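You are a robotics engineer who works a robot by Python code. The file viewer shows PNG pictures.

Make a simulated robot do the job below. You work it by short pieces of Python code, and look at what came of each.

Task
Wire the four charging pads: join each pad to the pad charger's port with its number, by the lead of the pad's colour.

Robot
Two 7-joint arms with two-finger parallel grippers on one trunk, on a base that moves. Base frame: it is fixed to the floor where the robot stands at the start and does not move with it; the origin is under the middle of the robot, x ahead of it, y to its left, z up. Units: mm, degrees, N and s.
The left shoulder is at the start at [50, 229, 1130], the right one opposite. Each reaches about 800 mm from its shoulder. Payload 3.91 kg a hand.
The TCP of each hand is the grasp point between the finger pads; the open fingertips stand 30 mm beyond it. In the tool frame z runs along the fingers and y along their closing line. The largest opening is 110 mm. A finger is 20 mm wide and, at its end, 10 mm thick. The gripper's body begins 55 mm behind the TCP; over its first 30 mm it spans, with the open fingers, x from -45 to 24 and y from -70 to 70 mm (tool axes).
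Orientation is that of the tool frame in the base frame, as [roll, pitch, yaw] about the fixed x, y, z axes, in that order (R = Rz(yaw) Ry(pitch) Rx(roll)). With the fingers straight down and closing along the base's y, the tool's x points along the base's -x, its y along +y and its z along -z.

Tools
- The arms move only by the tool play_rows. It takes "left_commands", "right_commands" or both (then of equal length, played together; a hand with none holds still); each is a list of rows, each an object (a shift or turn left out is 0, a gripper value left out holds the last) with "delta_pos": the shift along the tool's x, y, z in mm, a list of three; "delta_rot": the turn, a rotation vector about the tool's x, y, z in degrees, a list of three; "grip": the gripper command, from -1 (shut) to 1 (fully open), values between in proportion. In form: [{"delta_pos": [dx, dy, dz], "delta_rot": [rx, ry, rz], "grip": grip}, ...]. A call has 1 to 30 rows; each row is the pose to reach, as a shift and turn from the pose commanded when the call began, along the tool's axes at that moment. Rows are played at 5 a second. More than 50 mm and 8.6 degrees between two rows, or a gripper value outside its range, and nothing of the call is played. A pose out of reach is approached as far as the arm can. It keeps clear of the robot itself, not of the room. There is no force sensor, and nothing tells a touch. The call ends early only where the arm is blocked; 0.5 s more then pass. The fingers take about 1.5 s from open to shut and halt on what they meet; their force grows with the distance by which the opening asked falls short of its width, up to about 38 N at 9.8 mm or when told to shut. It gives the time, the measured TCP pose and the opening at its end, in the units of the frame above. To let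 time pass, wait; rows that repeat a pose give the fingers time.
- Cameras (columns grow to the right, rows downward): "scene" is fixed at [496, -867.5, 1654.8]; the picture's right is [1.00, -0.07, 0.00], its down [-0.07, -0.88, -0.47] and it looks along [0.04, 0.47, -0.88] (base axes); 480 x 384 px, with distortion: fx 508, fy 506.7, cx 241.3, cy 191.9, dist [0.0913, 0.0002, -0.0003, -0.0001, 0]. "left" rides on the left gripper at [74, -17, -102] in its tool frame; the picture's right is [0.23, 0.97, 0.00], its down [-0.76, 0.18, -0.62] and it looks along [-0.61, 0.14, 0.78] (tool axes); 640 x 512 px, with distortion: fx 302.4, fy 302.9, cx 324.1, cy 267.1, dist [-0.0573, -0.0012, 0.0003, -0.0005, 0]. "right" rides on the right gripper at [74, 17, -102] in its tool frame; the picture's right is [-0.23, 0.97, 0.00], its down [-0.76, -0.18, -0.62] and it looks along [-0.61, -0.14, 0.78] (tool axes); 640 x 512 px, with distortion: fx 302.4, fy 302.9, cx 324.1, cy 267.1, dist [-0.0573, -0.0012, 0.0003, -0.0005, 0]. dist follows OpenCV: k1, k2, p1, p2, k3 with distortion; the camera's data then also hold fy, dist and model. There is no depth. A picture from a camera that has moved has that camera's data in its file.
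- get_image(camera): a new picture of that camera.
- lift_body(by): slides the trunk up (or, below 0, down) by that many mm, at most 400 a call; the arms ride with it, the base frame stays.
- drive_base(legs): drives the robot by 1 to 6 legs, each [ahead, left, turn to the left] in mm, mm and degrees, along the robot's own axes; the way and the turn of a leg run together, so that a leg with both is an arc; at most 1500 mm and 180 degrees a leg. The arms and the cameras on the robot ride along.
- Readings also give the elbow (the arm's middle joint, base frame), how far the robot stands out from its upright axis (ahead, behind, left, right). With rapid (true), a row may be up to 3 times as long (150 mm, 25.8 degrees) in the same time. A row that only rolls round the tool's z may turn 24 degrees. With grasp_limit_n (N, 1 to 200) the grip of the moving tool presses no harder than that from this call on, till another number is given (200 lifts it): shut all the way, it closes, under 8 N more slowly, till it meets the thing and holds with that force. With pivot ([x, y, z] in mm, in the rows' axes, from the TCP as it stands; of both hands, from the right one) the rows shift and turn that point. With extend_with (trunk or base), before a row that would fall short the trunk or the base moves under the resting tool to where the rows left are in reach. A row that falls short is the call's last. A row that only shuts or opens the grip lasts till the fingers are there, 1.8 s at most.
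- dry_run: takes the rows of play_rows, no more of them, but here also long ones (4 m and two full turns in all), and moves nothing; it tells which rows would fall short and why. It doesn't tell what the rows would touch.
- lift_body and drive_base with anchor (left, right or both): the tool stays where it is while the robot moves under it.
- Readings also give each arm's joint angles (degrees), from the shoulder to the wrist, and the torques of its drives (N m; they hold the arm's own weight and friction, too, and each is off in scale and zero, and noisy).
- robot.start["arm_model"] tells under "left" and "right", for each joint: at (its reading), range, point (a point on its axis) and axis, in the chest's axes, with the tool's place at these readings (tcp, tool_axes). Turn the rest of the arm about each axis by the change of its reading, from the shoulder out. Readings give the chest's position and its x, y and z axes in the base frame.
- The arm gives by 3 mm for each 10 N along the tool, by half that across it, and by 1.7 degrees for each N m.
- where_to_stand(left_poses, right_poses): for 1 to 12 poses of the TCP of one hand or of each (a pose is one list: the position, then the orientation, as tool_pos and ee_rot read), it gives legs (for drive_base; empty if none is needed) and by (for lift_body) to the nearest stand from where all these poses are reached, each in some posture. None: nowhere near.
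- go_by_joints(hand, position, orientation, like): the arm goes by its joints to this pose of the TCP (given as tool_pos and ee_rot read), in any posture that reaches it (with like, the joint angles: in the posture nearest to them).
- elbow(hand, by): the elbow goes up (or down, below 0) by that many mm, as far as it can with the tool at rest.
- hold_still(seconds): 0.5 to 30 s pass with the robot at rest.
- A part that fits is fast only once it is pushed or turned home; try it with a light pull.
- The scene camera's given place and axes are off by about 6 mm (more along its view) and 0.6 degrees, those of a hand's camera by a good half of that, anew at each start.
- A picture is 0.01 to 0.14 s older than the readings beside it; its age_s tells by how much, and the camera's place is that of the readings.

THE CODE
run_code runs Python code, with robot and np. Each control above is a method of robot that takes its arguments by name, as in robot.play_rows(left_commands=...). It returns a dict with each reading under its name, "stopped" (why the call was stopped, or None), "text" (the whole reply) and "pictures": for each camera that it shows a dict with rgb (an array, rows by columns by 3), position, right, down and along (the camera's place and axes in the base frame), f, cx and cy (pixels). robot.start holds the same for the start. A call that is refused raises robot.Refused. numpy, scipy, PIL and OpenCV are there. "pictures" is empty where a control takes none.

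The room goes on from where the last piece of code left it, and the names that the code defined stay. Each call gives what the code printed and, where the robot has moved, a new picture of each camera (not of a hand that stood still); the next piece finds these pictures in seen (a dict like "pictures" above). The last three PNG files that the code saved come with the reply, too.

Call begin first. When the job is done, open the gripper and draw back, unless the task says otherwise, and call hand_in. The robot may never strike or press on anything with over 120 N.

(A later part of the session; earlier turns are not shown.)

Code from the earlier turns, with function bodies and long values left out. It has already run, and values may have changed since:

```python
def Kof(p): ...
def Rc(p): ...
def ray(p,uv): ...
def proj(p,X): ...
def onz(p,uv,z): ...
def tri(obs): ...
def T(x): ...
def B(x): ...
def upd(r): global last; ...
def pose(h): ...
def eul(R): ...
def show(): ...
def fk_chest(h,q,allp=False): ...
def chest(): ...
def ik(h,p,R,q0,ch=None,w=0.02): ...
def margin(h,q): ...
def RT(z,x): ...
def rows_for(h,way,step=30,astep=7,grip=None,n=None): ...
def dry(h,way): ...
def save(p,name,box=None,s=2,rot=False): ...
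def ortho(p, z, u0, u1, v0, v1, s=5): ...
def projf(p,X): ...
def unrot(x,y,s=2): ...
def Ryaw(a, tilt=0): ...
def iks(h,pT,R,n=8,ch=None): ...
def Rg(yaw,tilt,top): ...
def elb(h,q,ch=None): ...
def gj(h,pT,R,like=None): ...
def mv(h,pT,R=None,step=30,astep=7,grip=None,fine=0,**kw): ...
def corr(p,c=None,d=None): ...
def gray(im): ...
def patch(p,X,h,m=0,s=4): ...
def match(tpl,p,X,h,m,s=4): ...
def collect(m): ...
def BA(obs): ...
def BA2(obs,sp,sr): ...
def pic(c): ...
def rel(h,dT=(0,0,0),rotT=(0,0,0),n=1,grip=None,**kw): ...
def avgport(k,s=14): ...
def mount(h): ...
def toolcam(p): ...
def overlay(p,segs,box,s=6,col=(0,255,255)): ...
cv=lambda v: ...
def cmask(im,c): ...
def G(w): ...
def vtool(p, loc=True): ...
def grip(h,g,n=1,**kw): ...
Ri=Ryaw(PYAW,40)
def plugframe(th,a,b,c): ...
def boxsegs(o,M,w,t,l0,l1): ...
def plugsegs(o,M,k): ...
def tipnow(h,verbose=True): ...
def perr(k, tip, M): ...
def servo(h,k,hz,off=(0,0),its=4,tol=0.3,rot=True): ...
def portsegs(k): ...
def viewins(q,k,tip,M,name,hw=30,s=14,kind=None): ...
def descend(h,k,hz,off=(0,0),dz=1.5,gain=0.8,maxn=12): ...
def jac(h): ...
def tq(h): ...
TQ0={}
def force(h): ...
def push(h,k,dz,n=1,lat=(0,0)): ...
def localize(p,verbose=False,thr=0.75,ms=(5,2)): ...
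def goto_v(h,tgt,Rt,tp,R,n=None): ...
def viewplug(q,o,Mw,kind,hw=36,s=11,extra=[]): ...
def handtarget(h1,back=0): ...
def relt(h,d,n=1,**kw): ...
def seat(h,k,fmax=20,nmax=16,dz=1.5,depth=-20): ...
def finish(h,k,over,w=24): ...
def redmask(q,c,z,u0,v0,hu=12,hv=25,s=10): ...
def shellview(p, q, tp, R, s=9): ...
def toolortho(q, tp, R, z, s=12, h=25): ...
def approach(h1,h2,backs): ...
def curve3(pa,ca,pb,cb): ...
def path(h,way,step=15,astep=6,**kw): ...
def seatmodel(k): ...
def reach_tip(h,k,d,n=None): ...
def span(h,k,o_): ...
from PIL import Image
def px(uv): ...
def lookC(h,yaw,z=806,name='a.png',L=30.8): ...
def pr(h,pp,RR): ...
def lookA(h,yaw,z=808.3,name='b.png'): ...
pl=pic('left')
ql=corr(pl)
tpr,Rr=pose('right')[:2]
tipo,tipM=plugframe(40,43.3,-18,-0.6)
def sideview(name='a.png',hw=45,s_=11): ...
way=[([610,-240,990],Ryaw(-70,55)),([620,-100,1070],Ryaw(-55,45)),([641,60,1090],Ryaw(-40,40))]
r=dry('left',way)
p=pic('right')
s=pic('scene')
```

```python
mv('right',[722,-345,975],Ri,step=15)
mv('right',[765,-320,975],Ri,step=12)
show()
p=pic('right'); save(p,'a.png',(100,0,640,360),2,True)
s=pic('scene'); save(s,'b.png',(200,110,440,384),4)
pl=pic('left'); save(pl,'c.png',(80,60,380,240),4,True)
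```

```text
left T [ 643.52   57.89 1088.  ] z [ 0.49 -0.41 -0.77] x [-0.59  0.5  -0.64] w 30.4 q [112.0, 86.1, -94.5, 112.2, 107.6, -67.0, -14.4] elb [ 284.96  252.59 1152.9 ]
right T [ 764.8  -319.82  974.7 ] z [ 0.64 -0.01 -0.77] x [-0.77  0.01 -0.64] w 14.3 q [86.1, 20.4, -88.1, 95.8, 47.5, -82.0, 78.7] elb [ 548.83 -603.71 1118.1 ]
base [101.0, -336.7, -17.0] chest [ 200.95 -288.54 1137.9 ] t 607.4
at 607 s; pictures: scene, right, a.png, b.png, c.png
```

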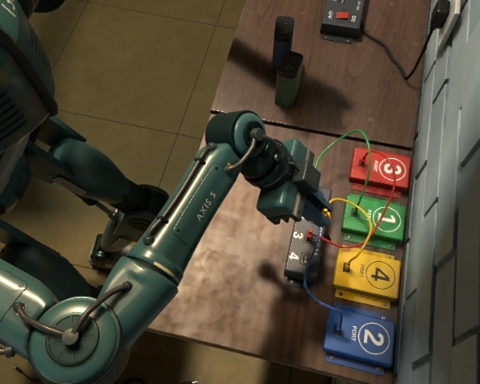

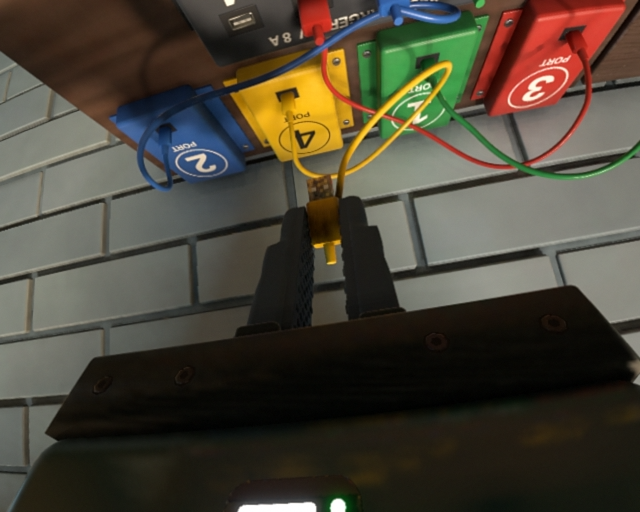

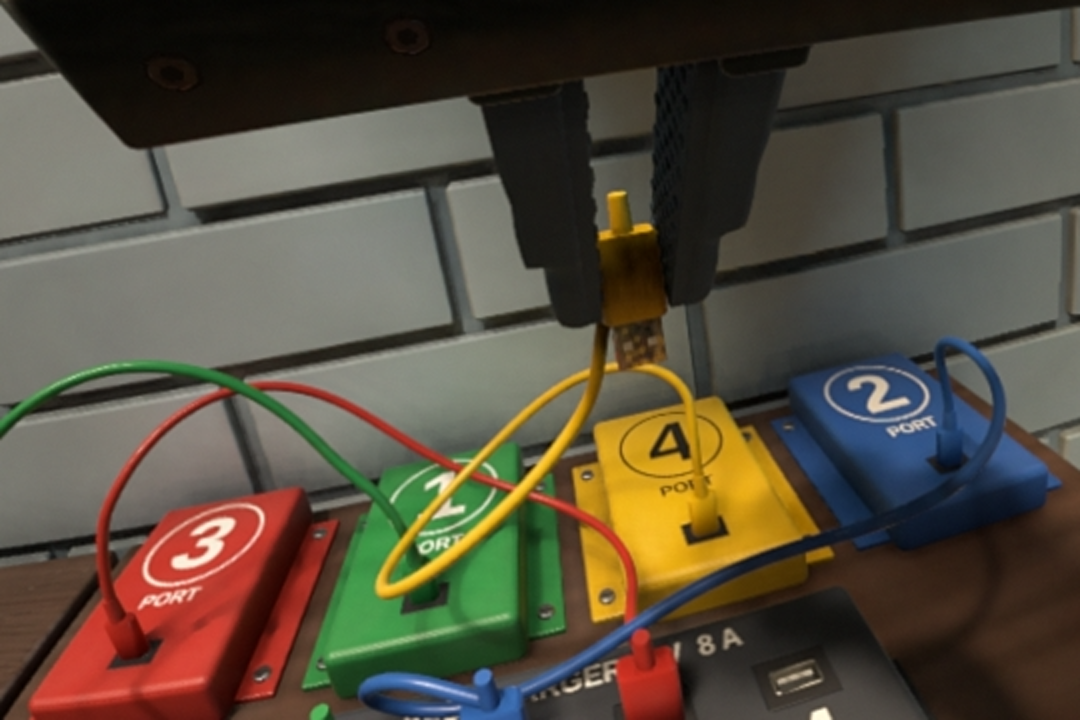

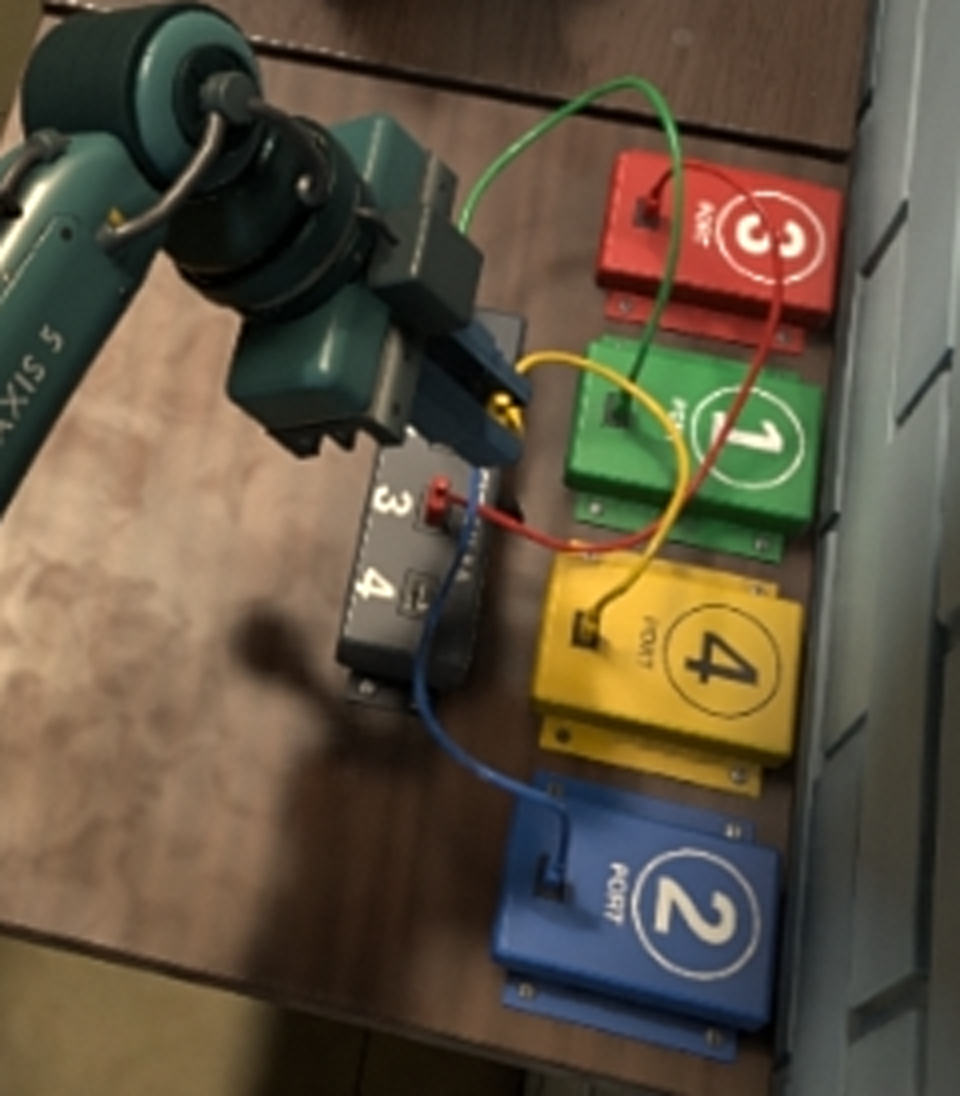

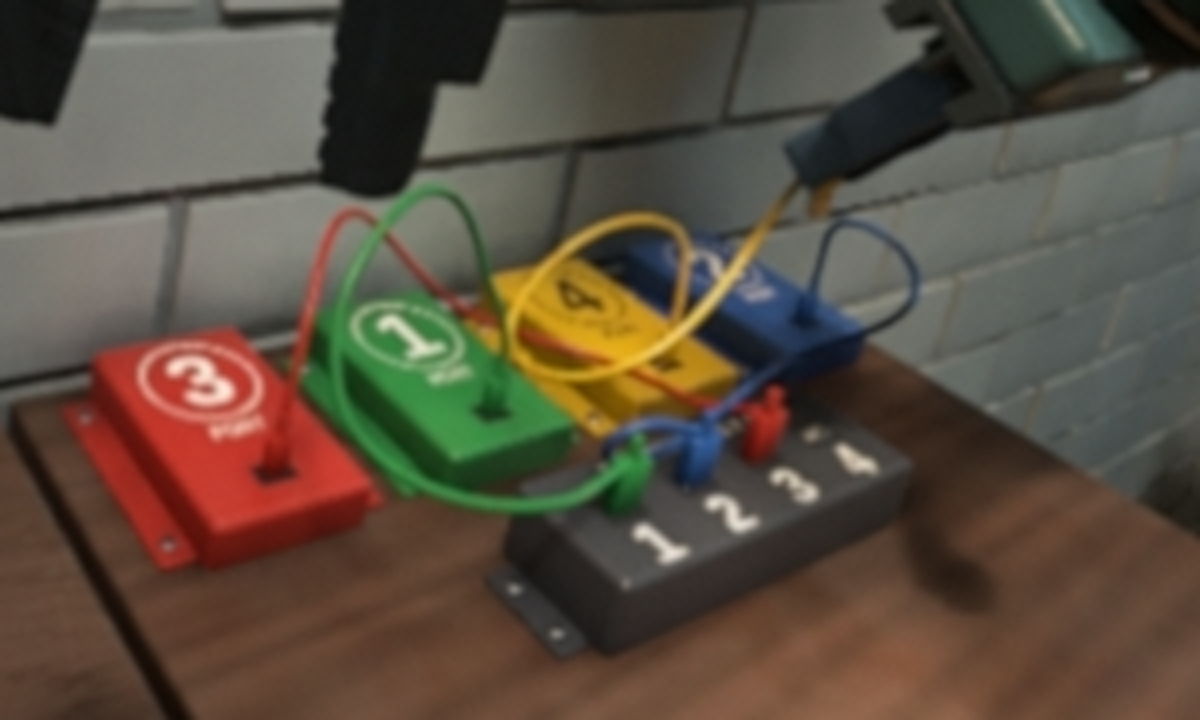

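```python
mv('right',[765,-335,935],Ri,step=10)
mv('right',[752,-349,915],Ri,step=8)
show()
p=pic('right'); save(p,'a.png',(140,40,600,330),3,True)
s=pic('scene'); save(s,'b.png',(200,110,440,384),4)
pl=pic('left'); save(pl,'c.png',(80,60,380,240),4,True)
```

```text
left T [ 643.42   57.86 1088.1 ] z [ 0.49 -0.41 -0.77] x [-0.59  0.5  -0.64] w 30.4 q [112.6, 85.9, -94.3, 111.9, 107.9, -67.6, -14.2] elb [ 287.21  248.16 1147.9 ]
right T [ 750.13 -347.66  913.2 ] z [ 0.65  0.   -0.76] x [-0.76  0.01 -0.65] w 14.3 q [81.8, 26.0, -93.5, 101.0, 41.3, -76.7, 83.6] elb [ 536.24 -632.46 1092.  ]
base [101.0, -336.7, -17.0] chest [ 200.79 -289.02 1134.7 ] t 610.0
at 610 s; pictures: scene, right, a.png, b.png, c.png
```

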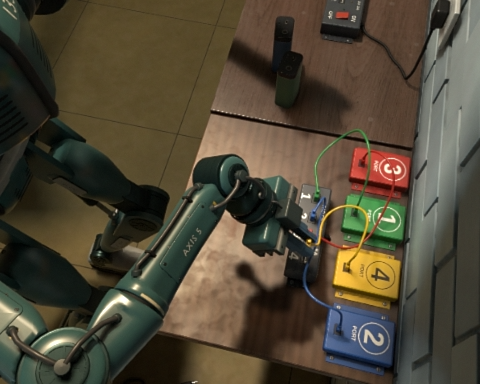

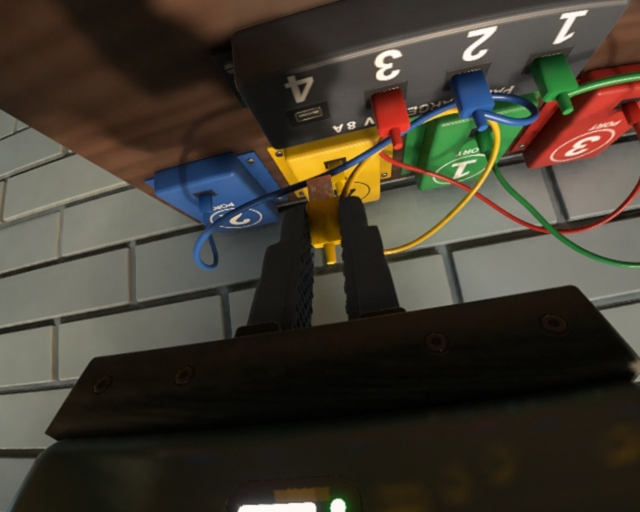

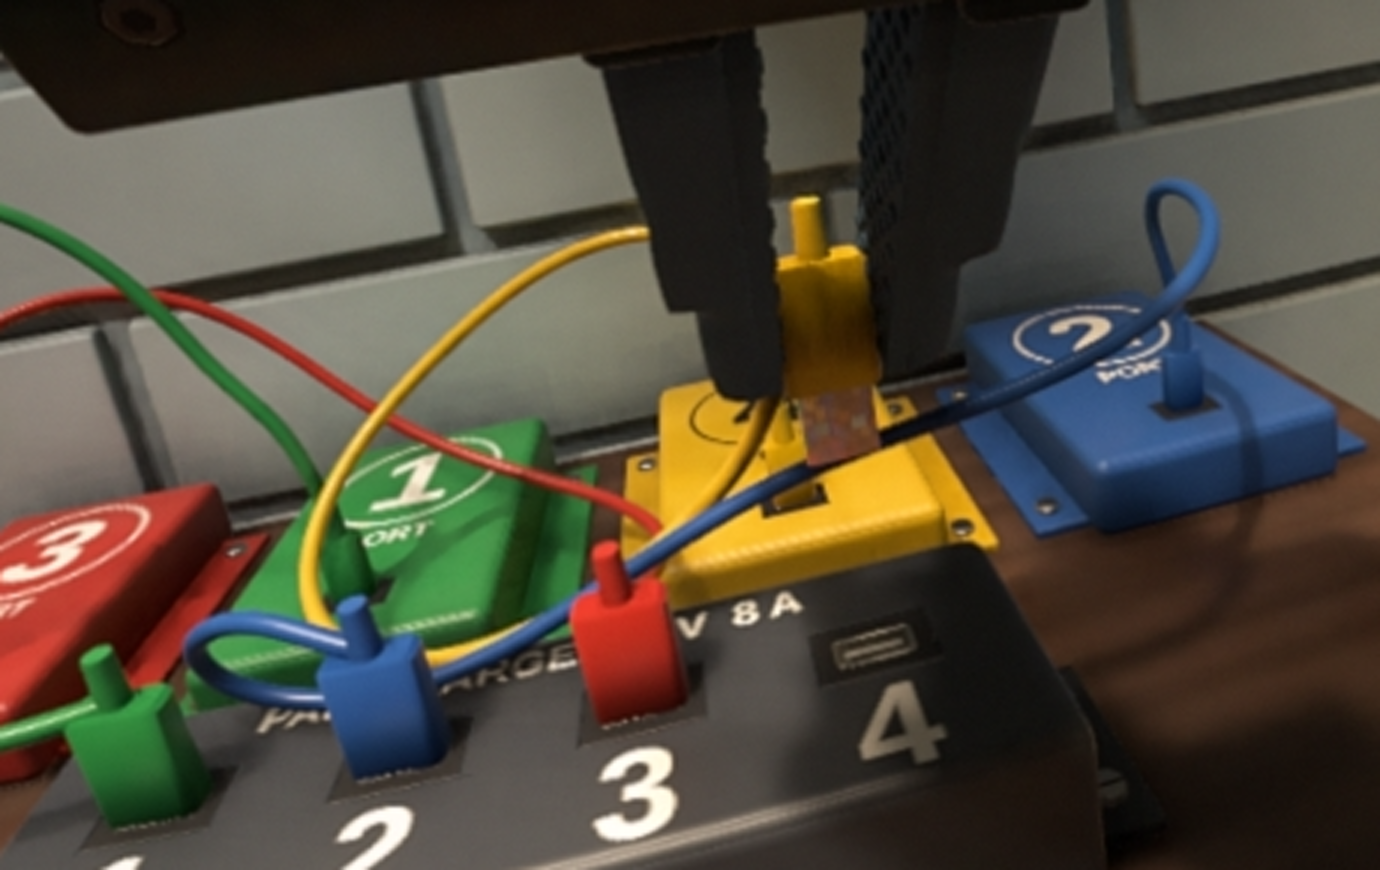

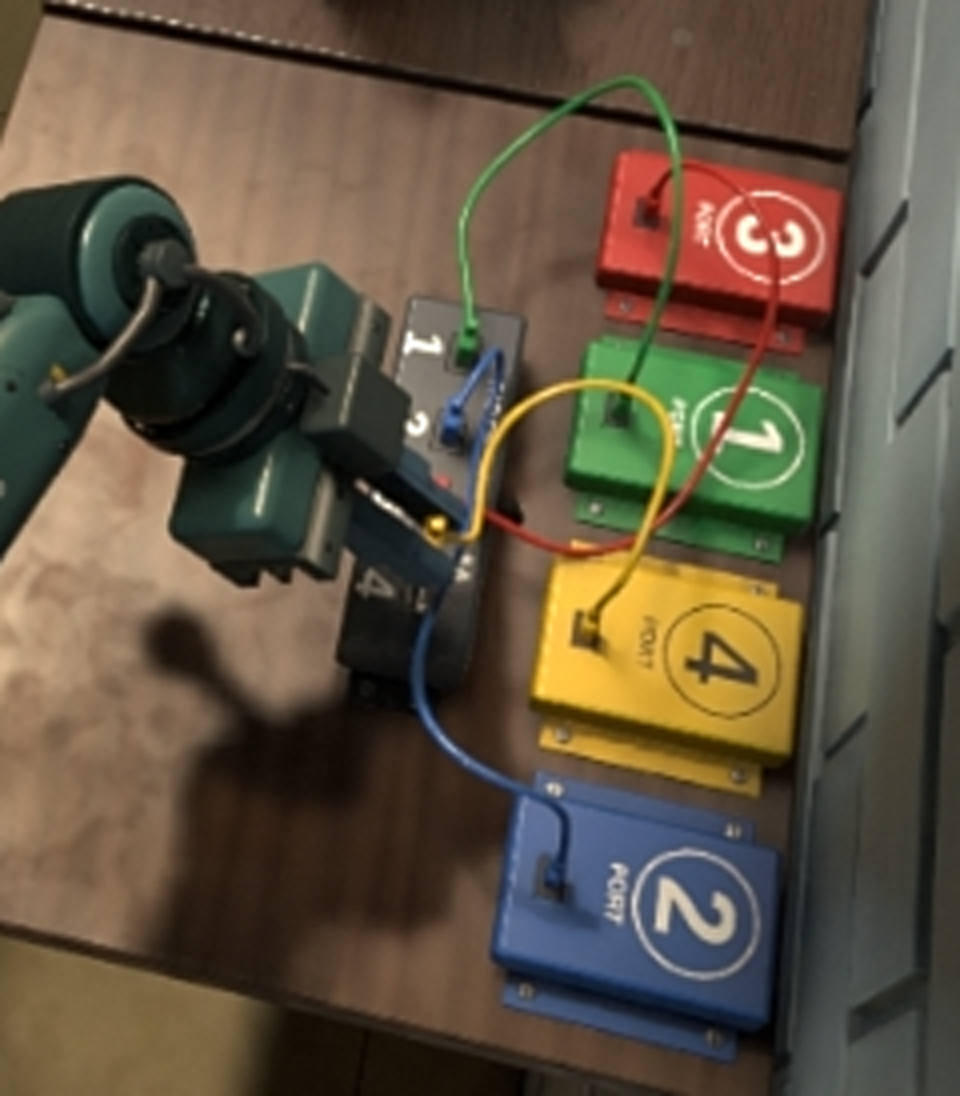

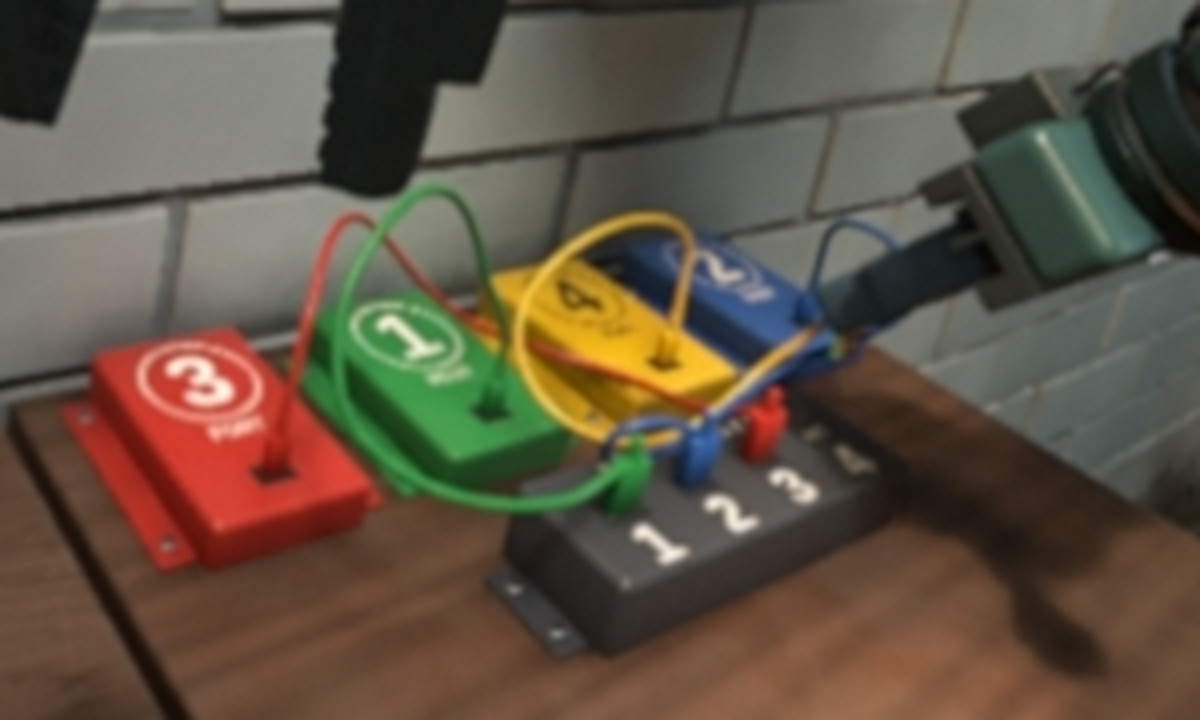

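```python
tipo,tipM=plugframe(40,42.4,-16.1,-0.6)
TQ0.pop('right',None)
mv('right',[741,-349,905],Ri,step=6)
mv('right',[741,-349,887],Ri,step=6)
mv('right',[749.5,-349,887],Ri,step=4)
tip,M,p,q,n=tipnow('right')
print(perr('4',tip,M),n)
viewins(q,'4',tip,M,'a.png',hw=50,s=6)
save(p,'b.png',(140,60,600,330),3,True)
s=pic('scene'); save(s,'c.png',(260,190,400,320),7)
```

```text
(array([ 1.38, -1.15,  9.44]), array([ 0.26, -0.26, -0.04])) 7
at 613 s; pictures: scene, right, a.png, b.png, c.png
```

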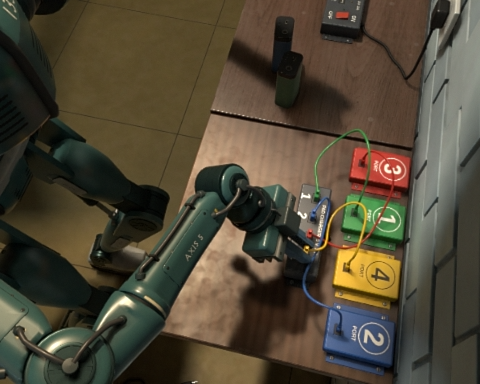

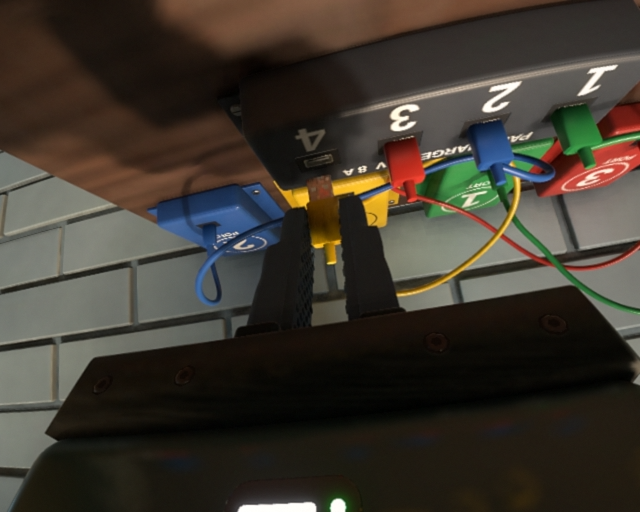

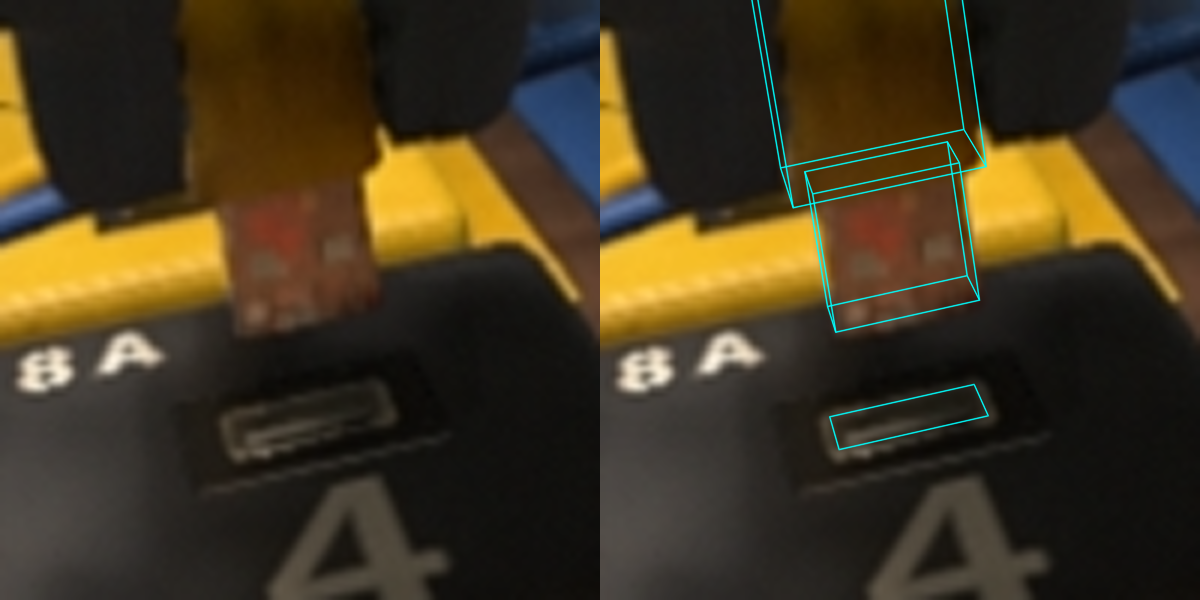

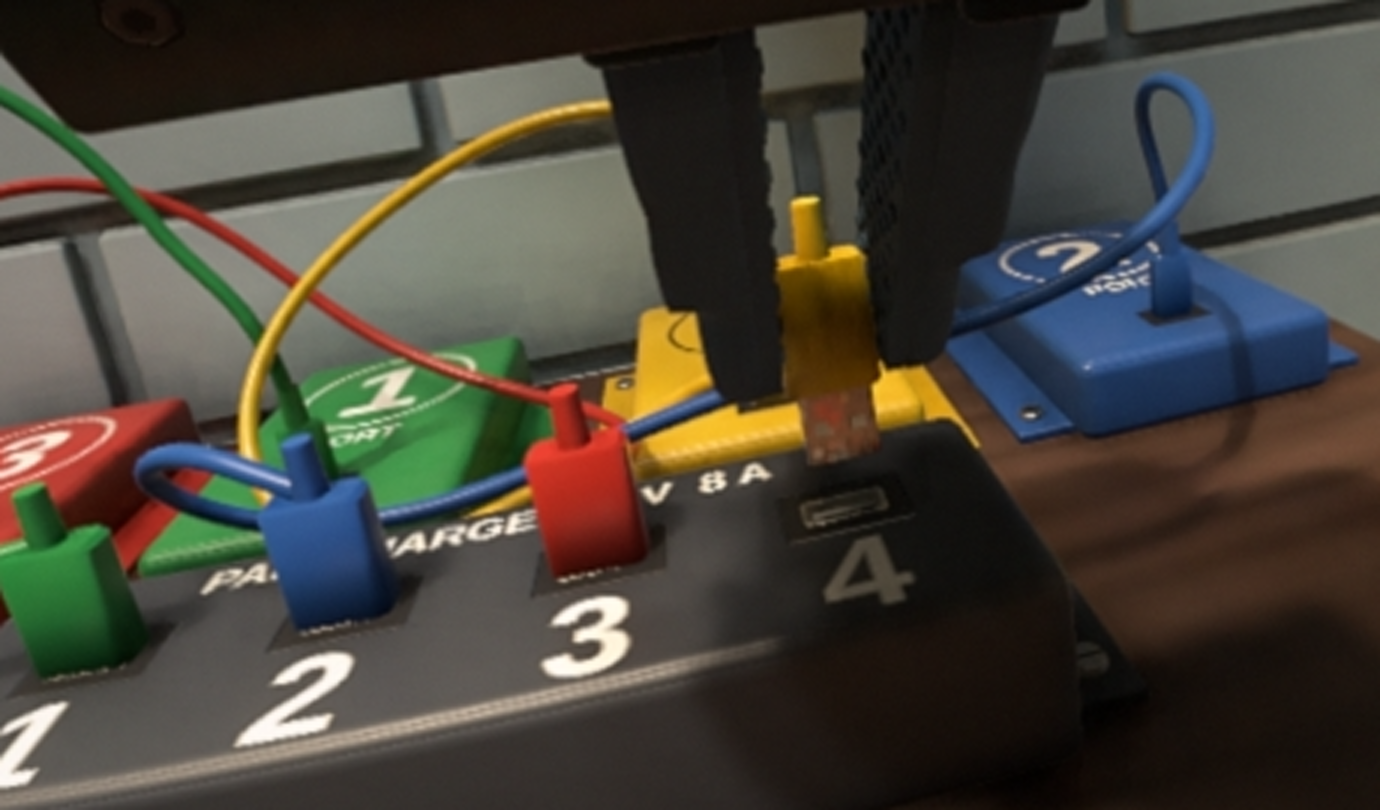

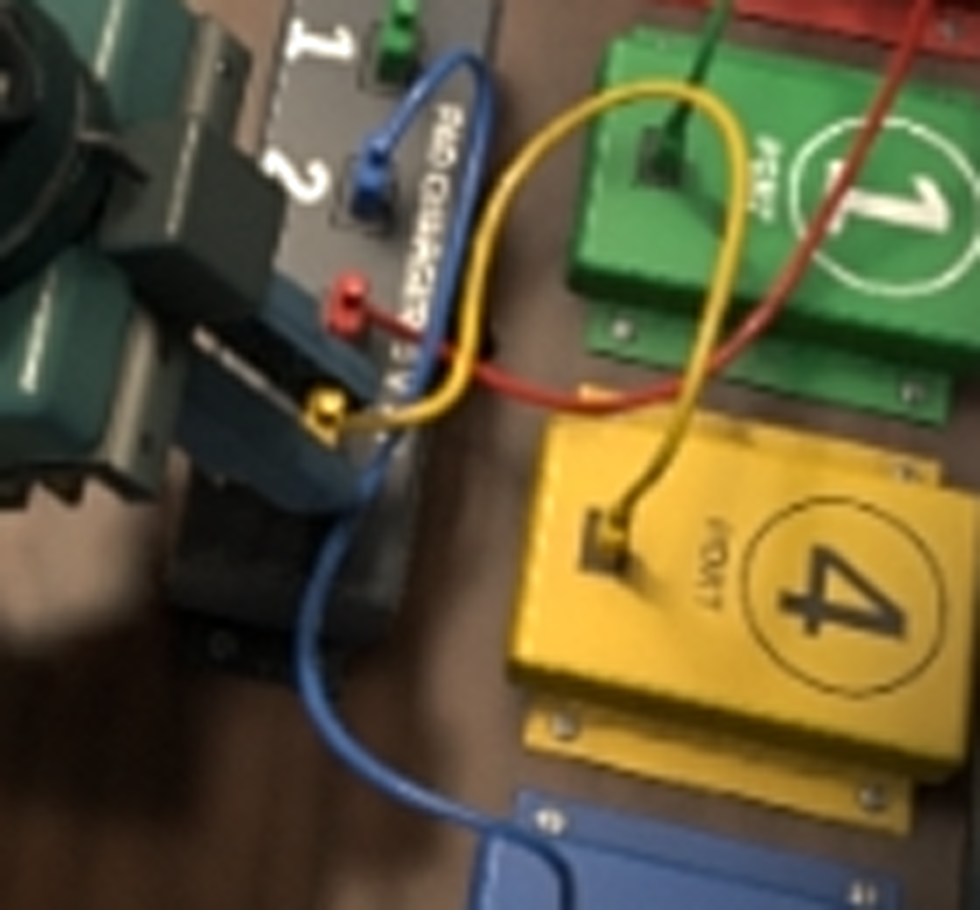

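```python
tipo,tipM=plugframe(40,42.7,-16.1,-0.6)
r=push('right','4',3.0,1,(-1.2,1.0))
r=descend('right','4',2.2)
TQ0['right']=tq('right')
tip,M,p,q,n=tipnow('right'); e=perr('4',tip,M)[0]
for i in range(4):
    lat=np.clip(-0.6*e[:2],-0.5,0.5) if e[2]>0.6 else (0,0)
    r=push('right','4',1.2,1,tuple(lat)); e=r[3]
tip,M,p,q,n=tipnow('right')
viewins(q,'4',tip,M,'a.png',hw=34,s=9)
```

```text
push 3.0 [-1.2  1. ] tip [ 0.28 -0.44  6.43] rot [ 0.23 -0.18  0.02] 6 F 
  start [ 0.28 -0.44  6.43] [ 0.23 -0.18  0.02] 6
  push 1.5 [-0.2  0.4] tip [-0.06  0.56  4.99] rot [ 0.26 -0.23 -0.02] 7 F 
  push 1.5 [ 0.  -0.5] tip [ 0.18 -0.51  2.95] rot [ 0.29 -0.2  -0.01] 6 F 
  push 0.8 [-0.1  0.4] tip [0.04 0.24 2.07] rot [ 0.28 -0.21  0.01] 6 F 
  push 1.2 [-0.  -0.1] tip [-0.02  0.24  1.11] rot [ 0.3  -0.2   0.01] 6 F [ 1.  1. -0.]
  push 1.2 [ 0.  -0.1] tip [ 0.14  0.24 -0.05] rot [ 0.22 -0.07 -0.08] 5 F [ 0.  0. -0.]
  push 1.2 [0 0] tip [-0.06  0.16 -1.03] rot [ 0.26 -0.07 -0.03] 5 F [ 1.  1. -0.]
  push 1.2 [0 0] tip [ 0.13  0.2  -1.59] rot [ 0.22 -0.02 -0.08] 5 F [-1. -0. -1.]
at 617 s; pictures: scene, right, a.png
```

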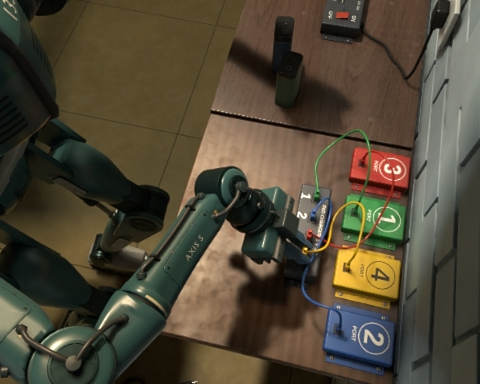

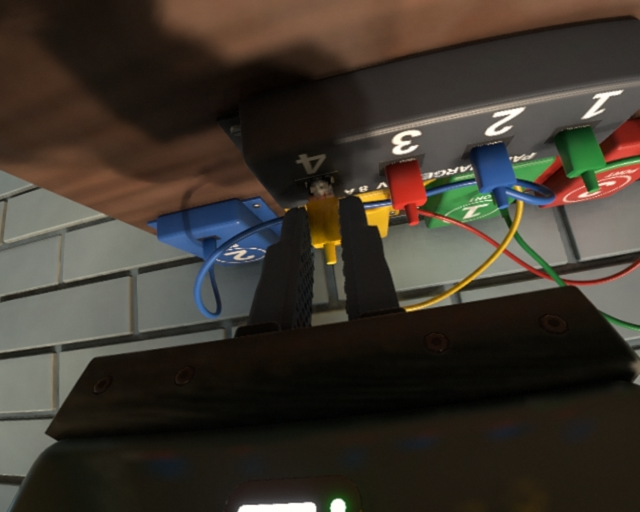

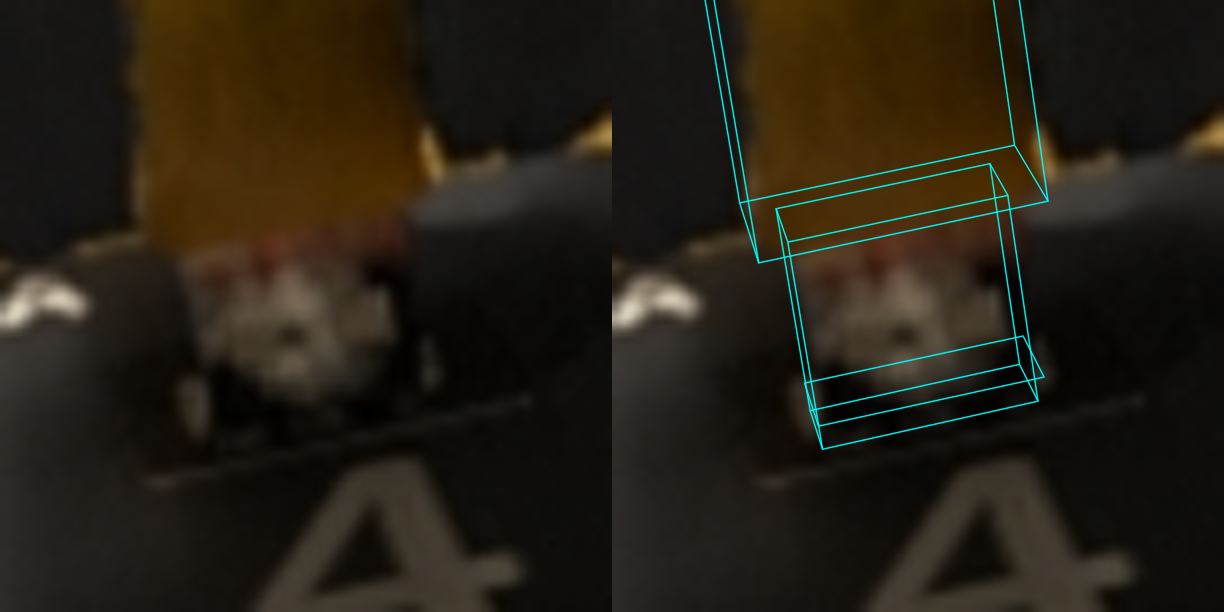

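```python
es=seat('right','4',fmax=8,nmax=6)
tip,M,p,q,n=tipnow('right')
viewins(q,'4',tip,M,'a.png',hw=50,s=6)
```

```text
push 1.5 [0 0] tip [-0.02  0.19 -1.59] rot [ 0.28 -0.14 -0.  ] 6 F [ 0.  0. -4.]
  push 1.5 [0 0] tip [ 0.11  0.21 -1.63] rot [ 0.23  0.17 -0.06] 5 F [ 1.  1. -5.]
  push 1.5 [0 0] tip [ 0.06  0.25 -1.61] rot [0.27 0.28 0.01] 5 F [ 1.  2. -9.]
at 618 s; pictures: scene, a.png
```

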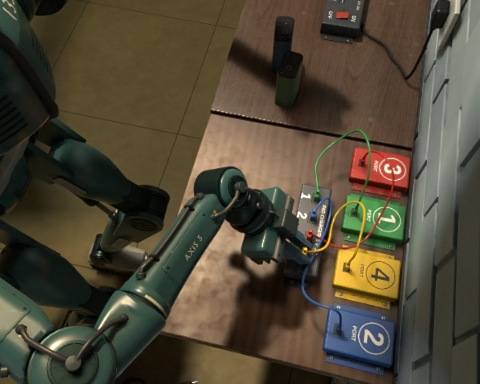

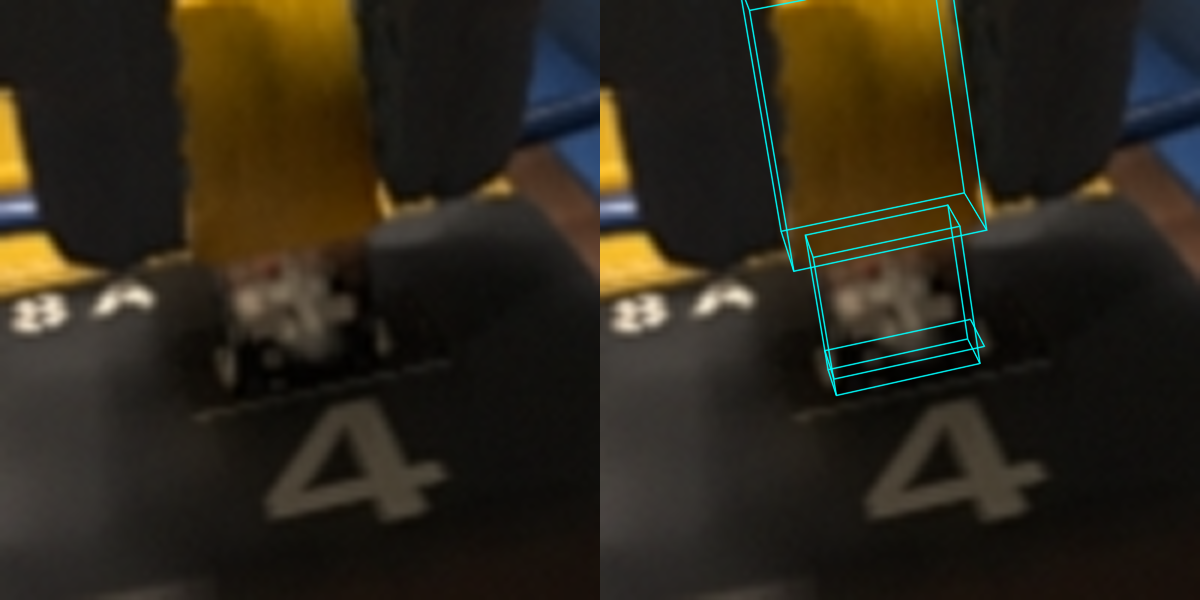

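```python
r=push('right','4',-4.6,1,(0,0))
im=q['rgb'][160:215,295:345]
im=np.clip((im.astype(float)/255)**0.5*255*1.3,0,255).astype(np.uint8)[::-1,::-1]
Image.fromarray(np.ascontiguousarray(im)).resize((50*14,55*14),Image.BICUBIC).save('b.png')
for i in range(6):
    e=r[3]
    if e[2]<-2.1: break
    r=push('right','4',0.15,1,(0.6,float(np.clip(-0.5*(e[1]-0.1),-0.3,0.3))))
tip,M,p,q,n=tipnow('right')
viewins(q,'4',tip,M,'a.png',hw=34,s=9)
```

```text
push -4.6 [0 0] tip [ 0.28  0.31 -1.65] rot [ 0.25  0.08 -0.09] 5 F [-1. -1. -1.]
  push 0.1 [ 0.6 -0.1] tip [ 0.06  0.27 -1.56] rot [ 0.31 -0.12  0.01] 6 F [ 2.  1. -2.]
  push 0.1 [ 0.6 -0.1] tip [ 0.31  0.29 -1.62] rot [ 0.27 -0.12 -0.07] 5 F [-1. -2. -1.]
  push 0.1 [ 0.6 -0.1] tip [ 0.7   0.15 -1.63] rot [ 0.24 -0.22 -0.04] 6 F [ 1. -2. -2.]
  push 0.1 [ 0.6 -0. ] tip [ 1.2  -0.05 -1.64] rot [ 0.29 -0.22  0.03] 6 F [ 2. -0. -2.]
  push 0.1 [0.6 0.1] tip [ 1.51 -0.06 -1.65] rot [ 0.29 -0.22  0.03] 6 F [ 3.  1. -3.]
  push 0.1 [0.6 0.1] tip [ 1.79 -0.05 -1.64] rot [ 0.29 -0.24  0.01] 6 F [ 2.  0. -3.]
at 621 s; pictures: scene, b.png, a.png
```

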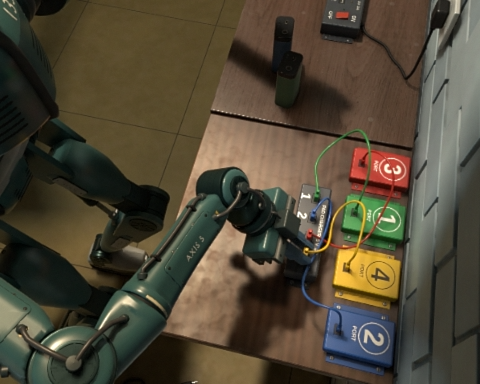

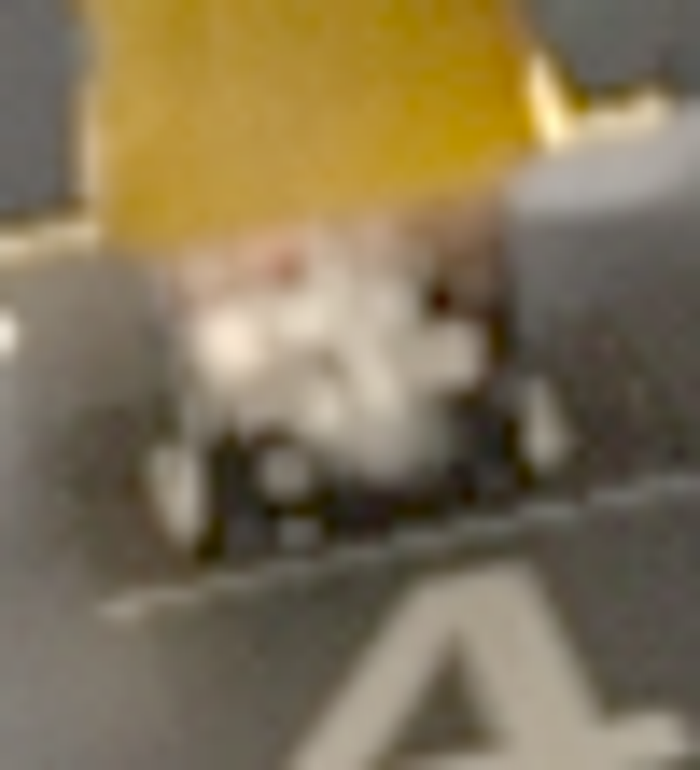

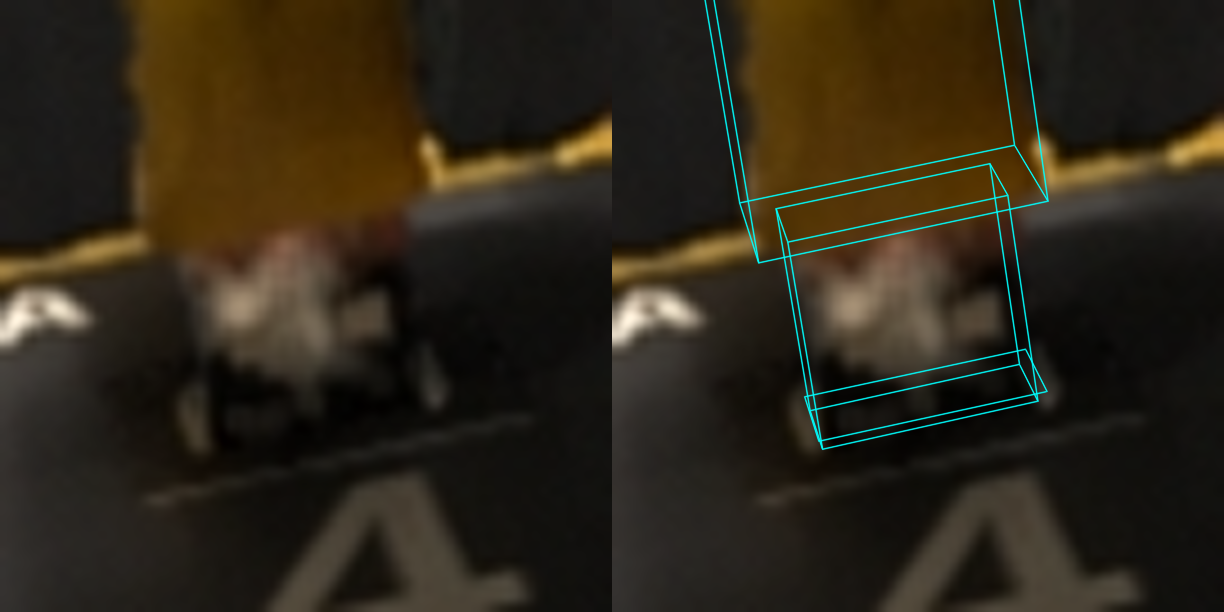

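```python
for i in range(5):
    e=r[3]
    if e[2]<-2.1 or e[0]>4.2: break
    r=push('right','4',0.0,1,(0.5,float(np.clip(-0.5*(e[1]-0.1),-0.3,0.3))))
tip,M,p,q,n=tipnow('right')
viewins(q,'4',tip,M,'a.png',hw=34,s=9)
```

```text
push 0.0 [0.5 0.1] tip [ 2.94 -0.17 -2.76] rot [ 0.39 -0.4   0.07] 6 F [ 1.  1. -0.]
at 621 s; pictures: scene, a.png
```

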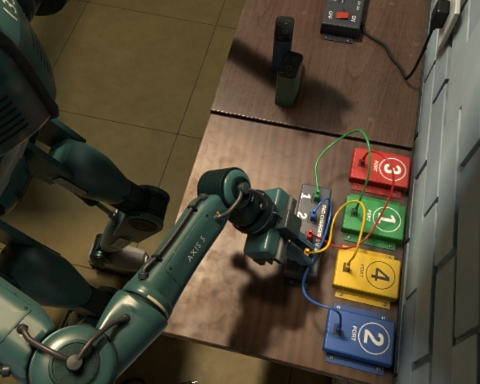

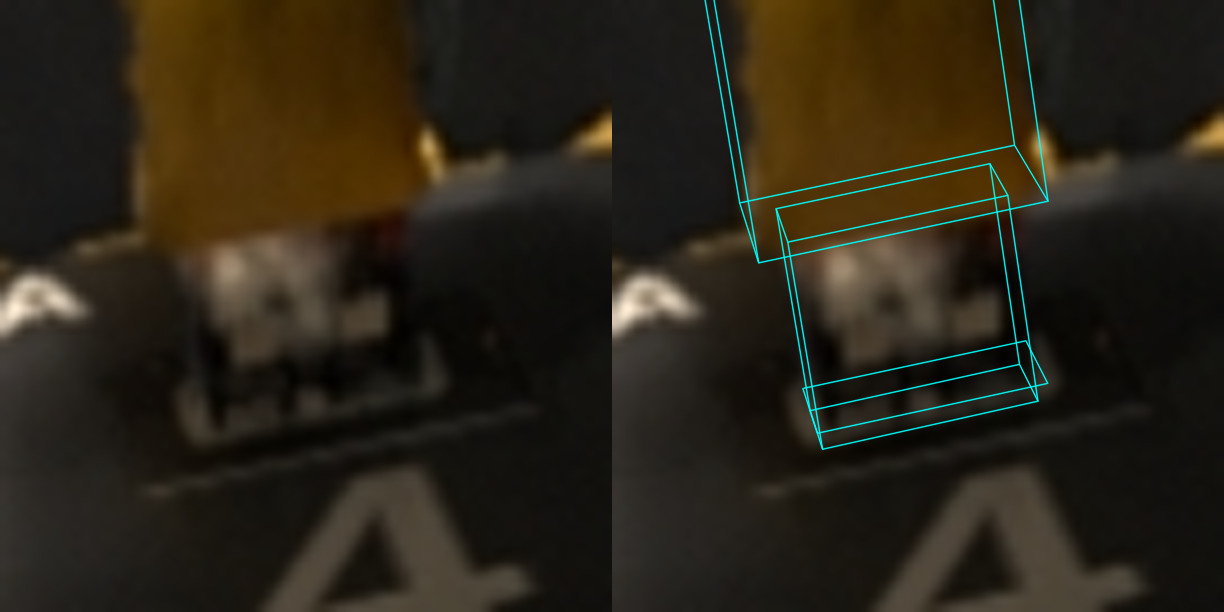

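```python
tipo,tipM=plugframe(40,41.1,-13.1,-0.6)
es=seat('right','4',fmax=9,nmax=8)
tip,M,p,q,n=tipnow('right')
viewins(q,'4',tip,M,'a.png',hw=60,s=5)
```

```text
push 1.5 [0 0] tip [-0.04 -0.11 -1.21] rot [ 0.38 -0.37  0.05] 6 F [ 3.  1. -2.]
  push 1.5 [0 0] tip [-0.07 -0.16 -2.61] rot [ 0.22 -0.31 -0.09] 6 F [ 2. -1. -2.]
  push 1.5 [0 0] tip [-0.11 -0.15 -3.29] rot [ 0.24 -0.23 -0.04] 6 F [ 3.  1. -4.]
  push 1.5 [0 0] tip [ 0.09 -0.11 -5.17] rot [ 0.21 -0.26 -0.09] 4 F [ 3. -1. -3.]
  push 1.5 [0 0] tip [ 0.11 -0.09 -5.66] rot [ 0.3  -0.17  0.01] 4 F [ 3.  1. -6.]
  push 1.5 [0 0] tip [ 0.14 -0.07 -5.9 ] rot [ 0.31 -0.13  0.02] 4 F [ 4.  3. -7.]
  push 1.5 [0 0] tip [ 0.17 -0.08 -6.29] rot [ 0.3  -0.07  0.02] 4 F [ 4.  2. -7.]
  push 1.5 [0 0] tip [ 0.12 -0.07 -6.98] rot [0.37 0.09 0.05] 4 F [  5.   3. -10.]
at 625 s; pictures: scene, right, a.png
```

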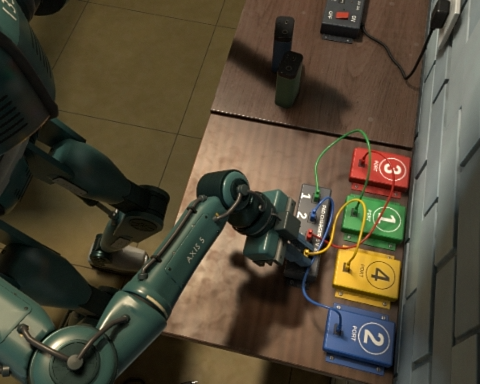

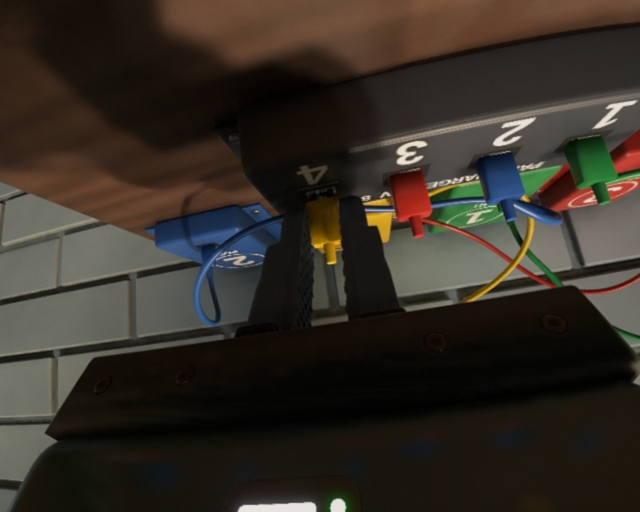

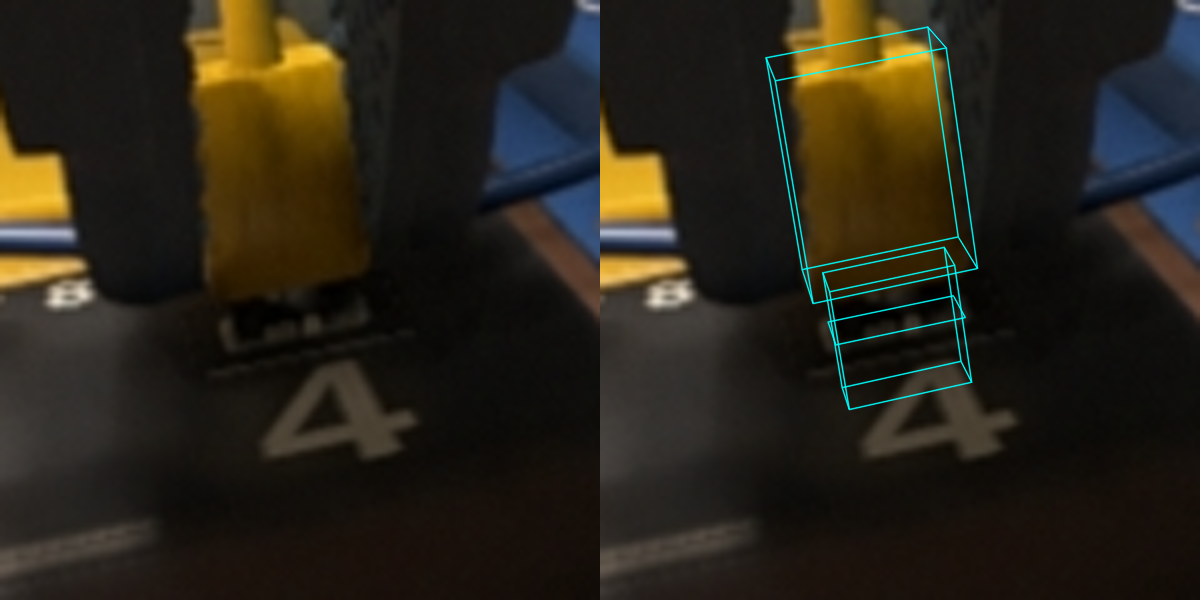

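```python
es=seat('right','4',fmax=16.5,nmax=9)
print(len(es))
tip,M,p,q,n=tipnow('right')
viewins(q,'4',tip,M,'a.png',hw=60,s=5)
save(p,'b.png',(220,130,560,300),4,True)
```

```text
push 1.5 [0 0] tip [ 0.23 -0.06 -7.63] rot [0.34 0.23 0.02] 4 F [  4.   3. -12.]
  push 1.5 [0 0] tip [  0.24  -0.06 -10.75] rot [ 0.37 -0.06  0.02] 4 F [  7.   4. -10.]
  push 1.5 [0 0] tip [  0.2   -0.08 -11.96] rot [ 0.38  0.12 -0.02] 4 F [  4.   2. -10.]
  push 1.5 [0 0] tip [  0.26  -0.07 -12.03] rot [ 0.35  0.24 -0.03] 4 F [  4.   3. -13.]
  push 1.5 [0 0] tip [  0.29  -0.07 -12.02] rot [ 0.33  0.45 -0.03] 3 F [  5.   3. -15.]
  push 1.5 [0 0] tip [  0.34  -0.05 -12.08] rot [ 0.31  0.64 -0.01] 3 F [  5.   4. -18.]
4
at 627 s; pictures: scene, right, a.png, b.png
```

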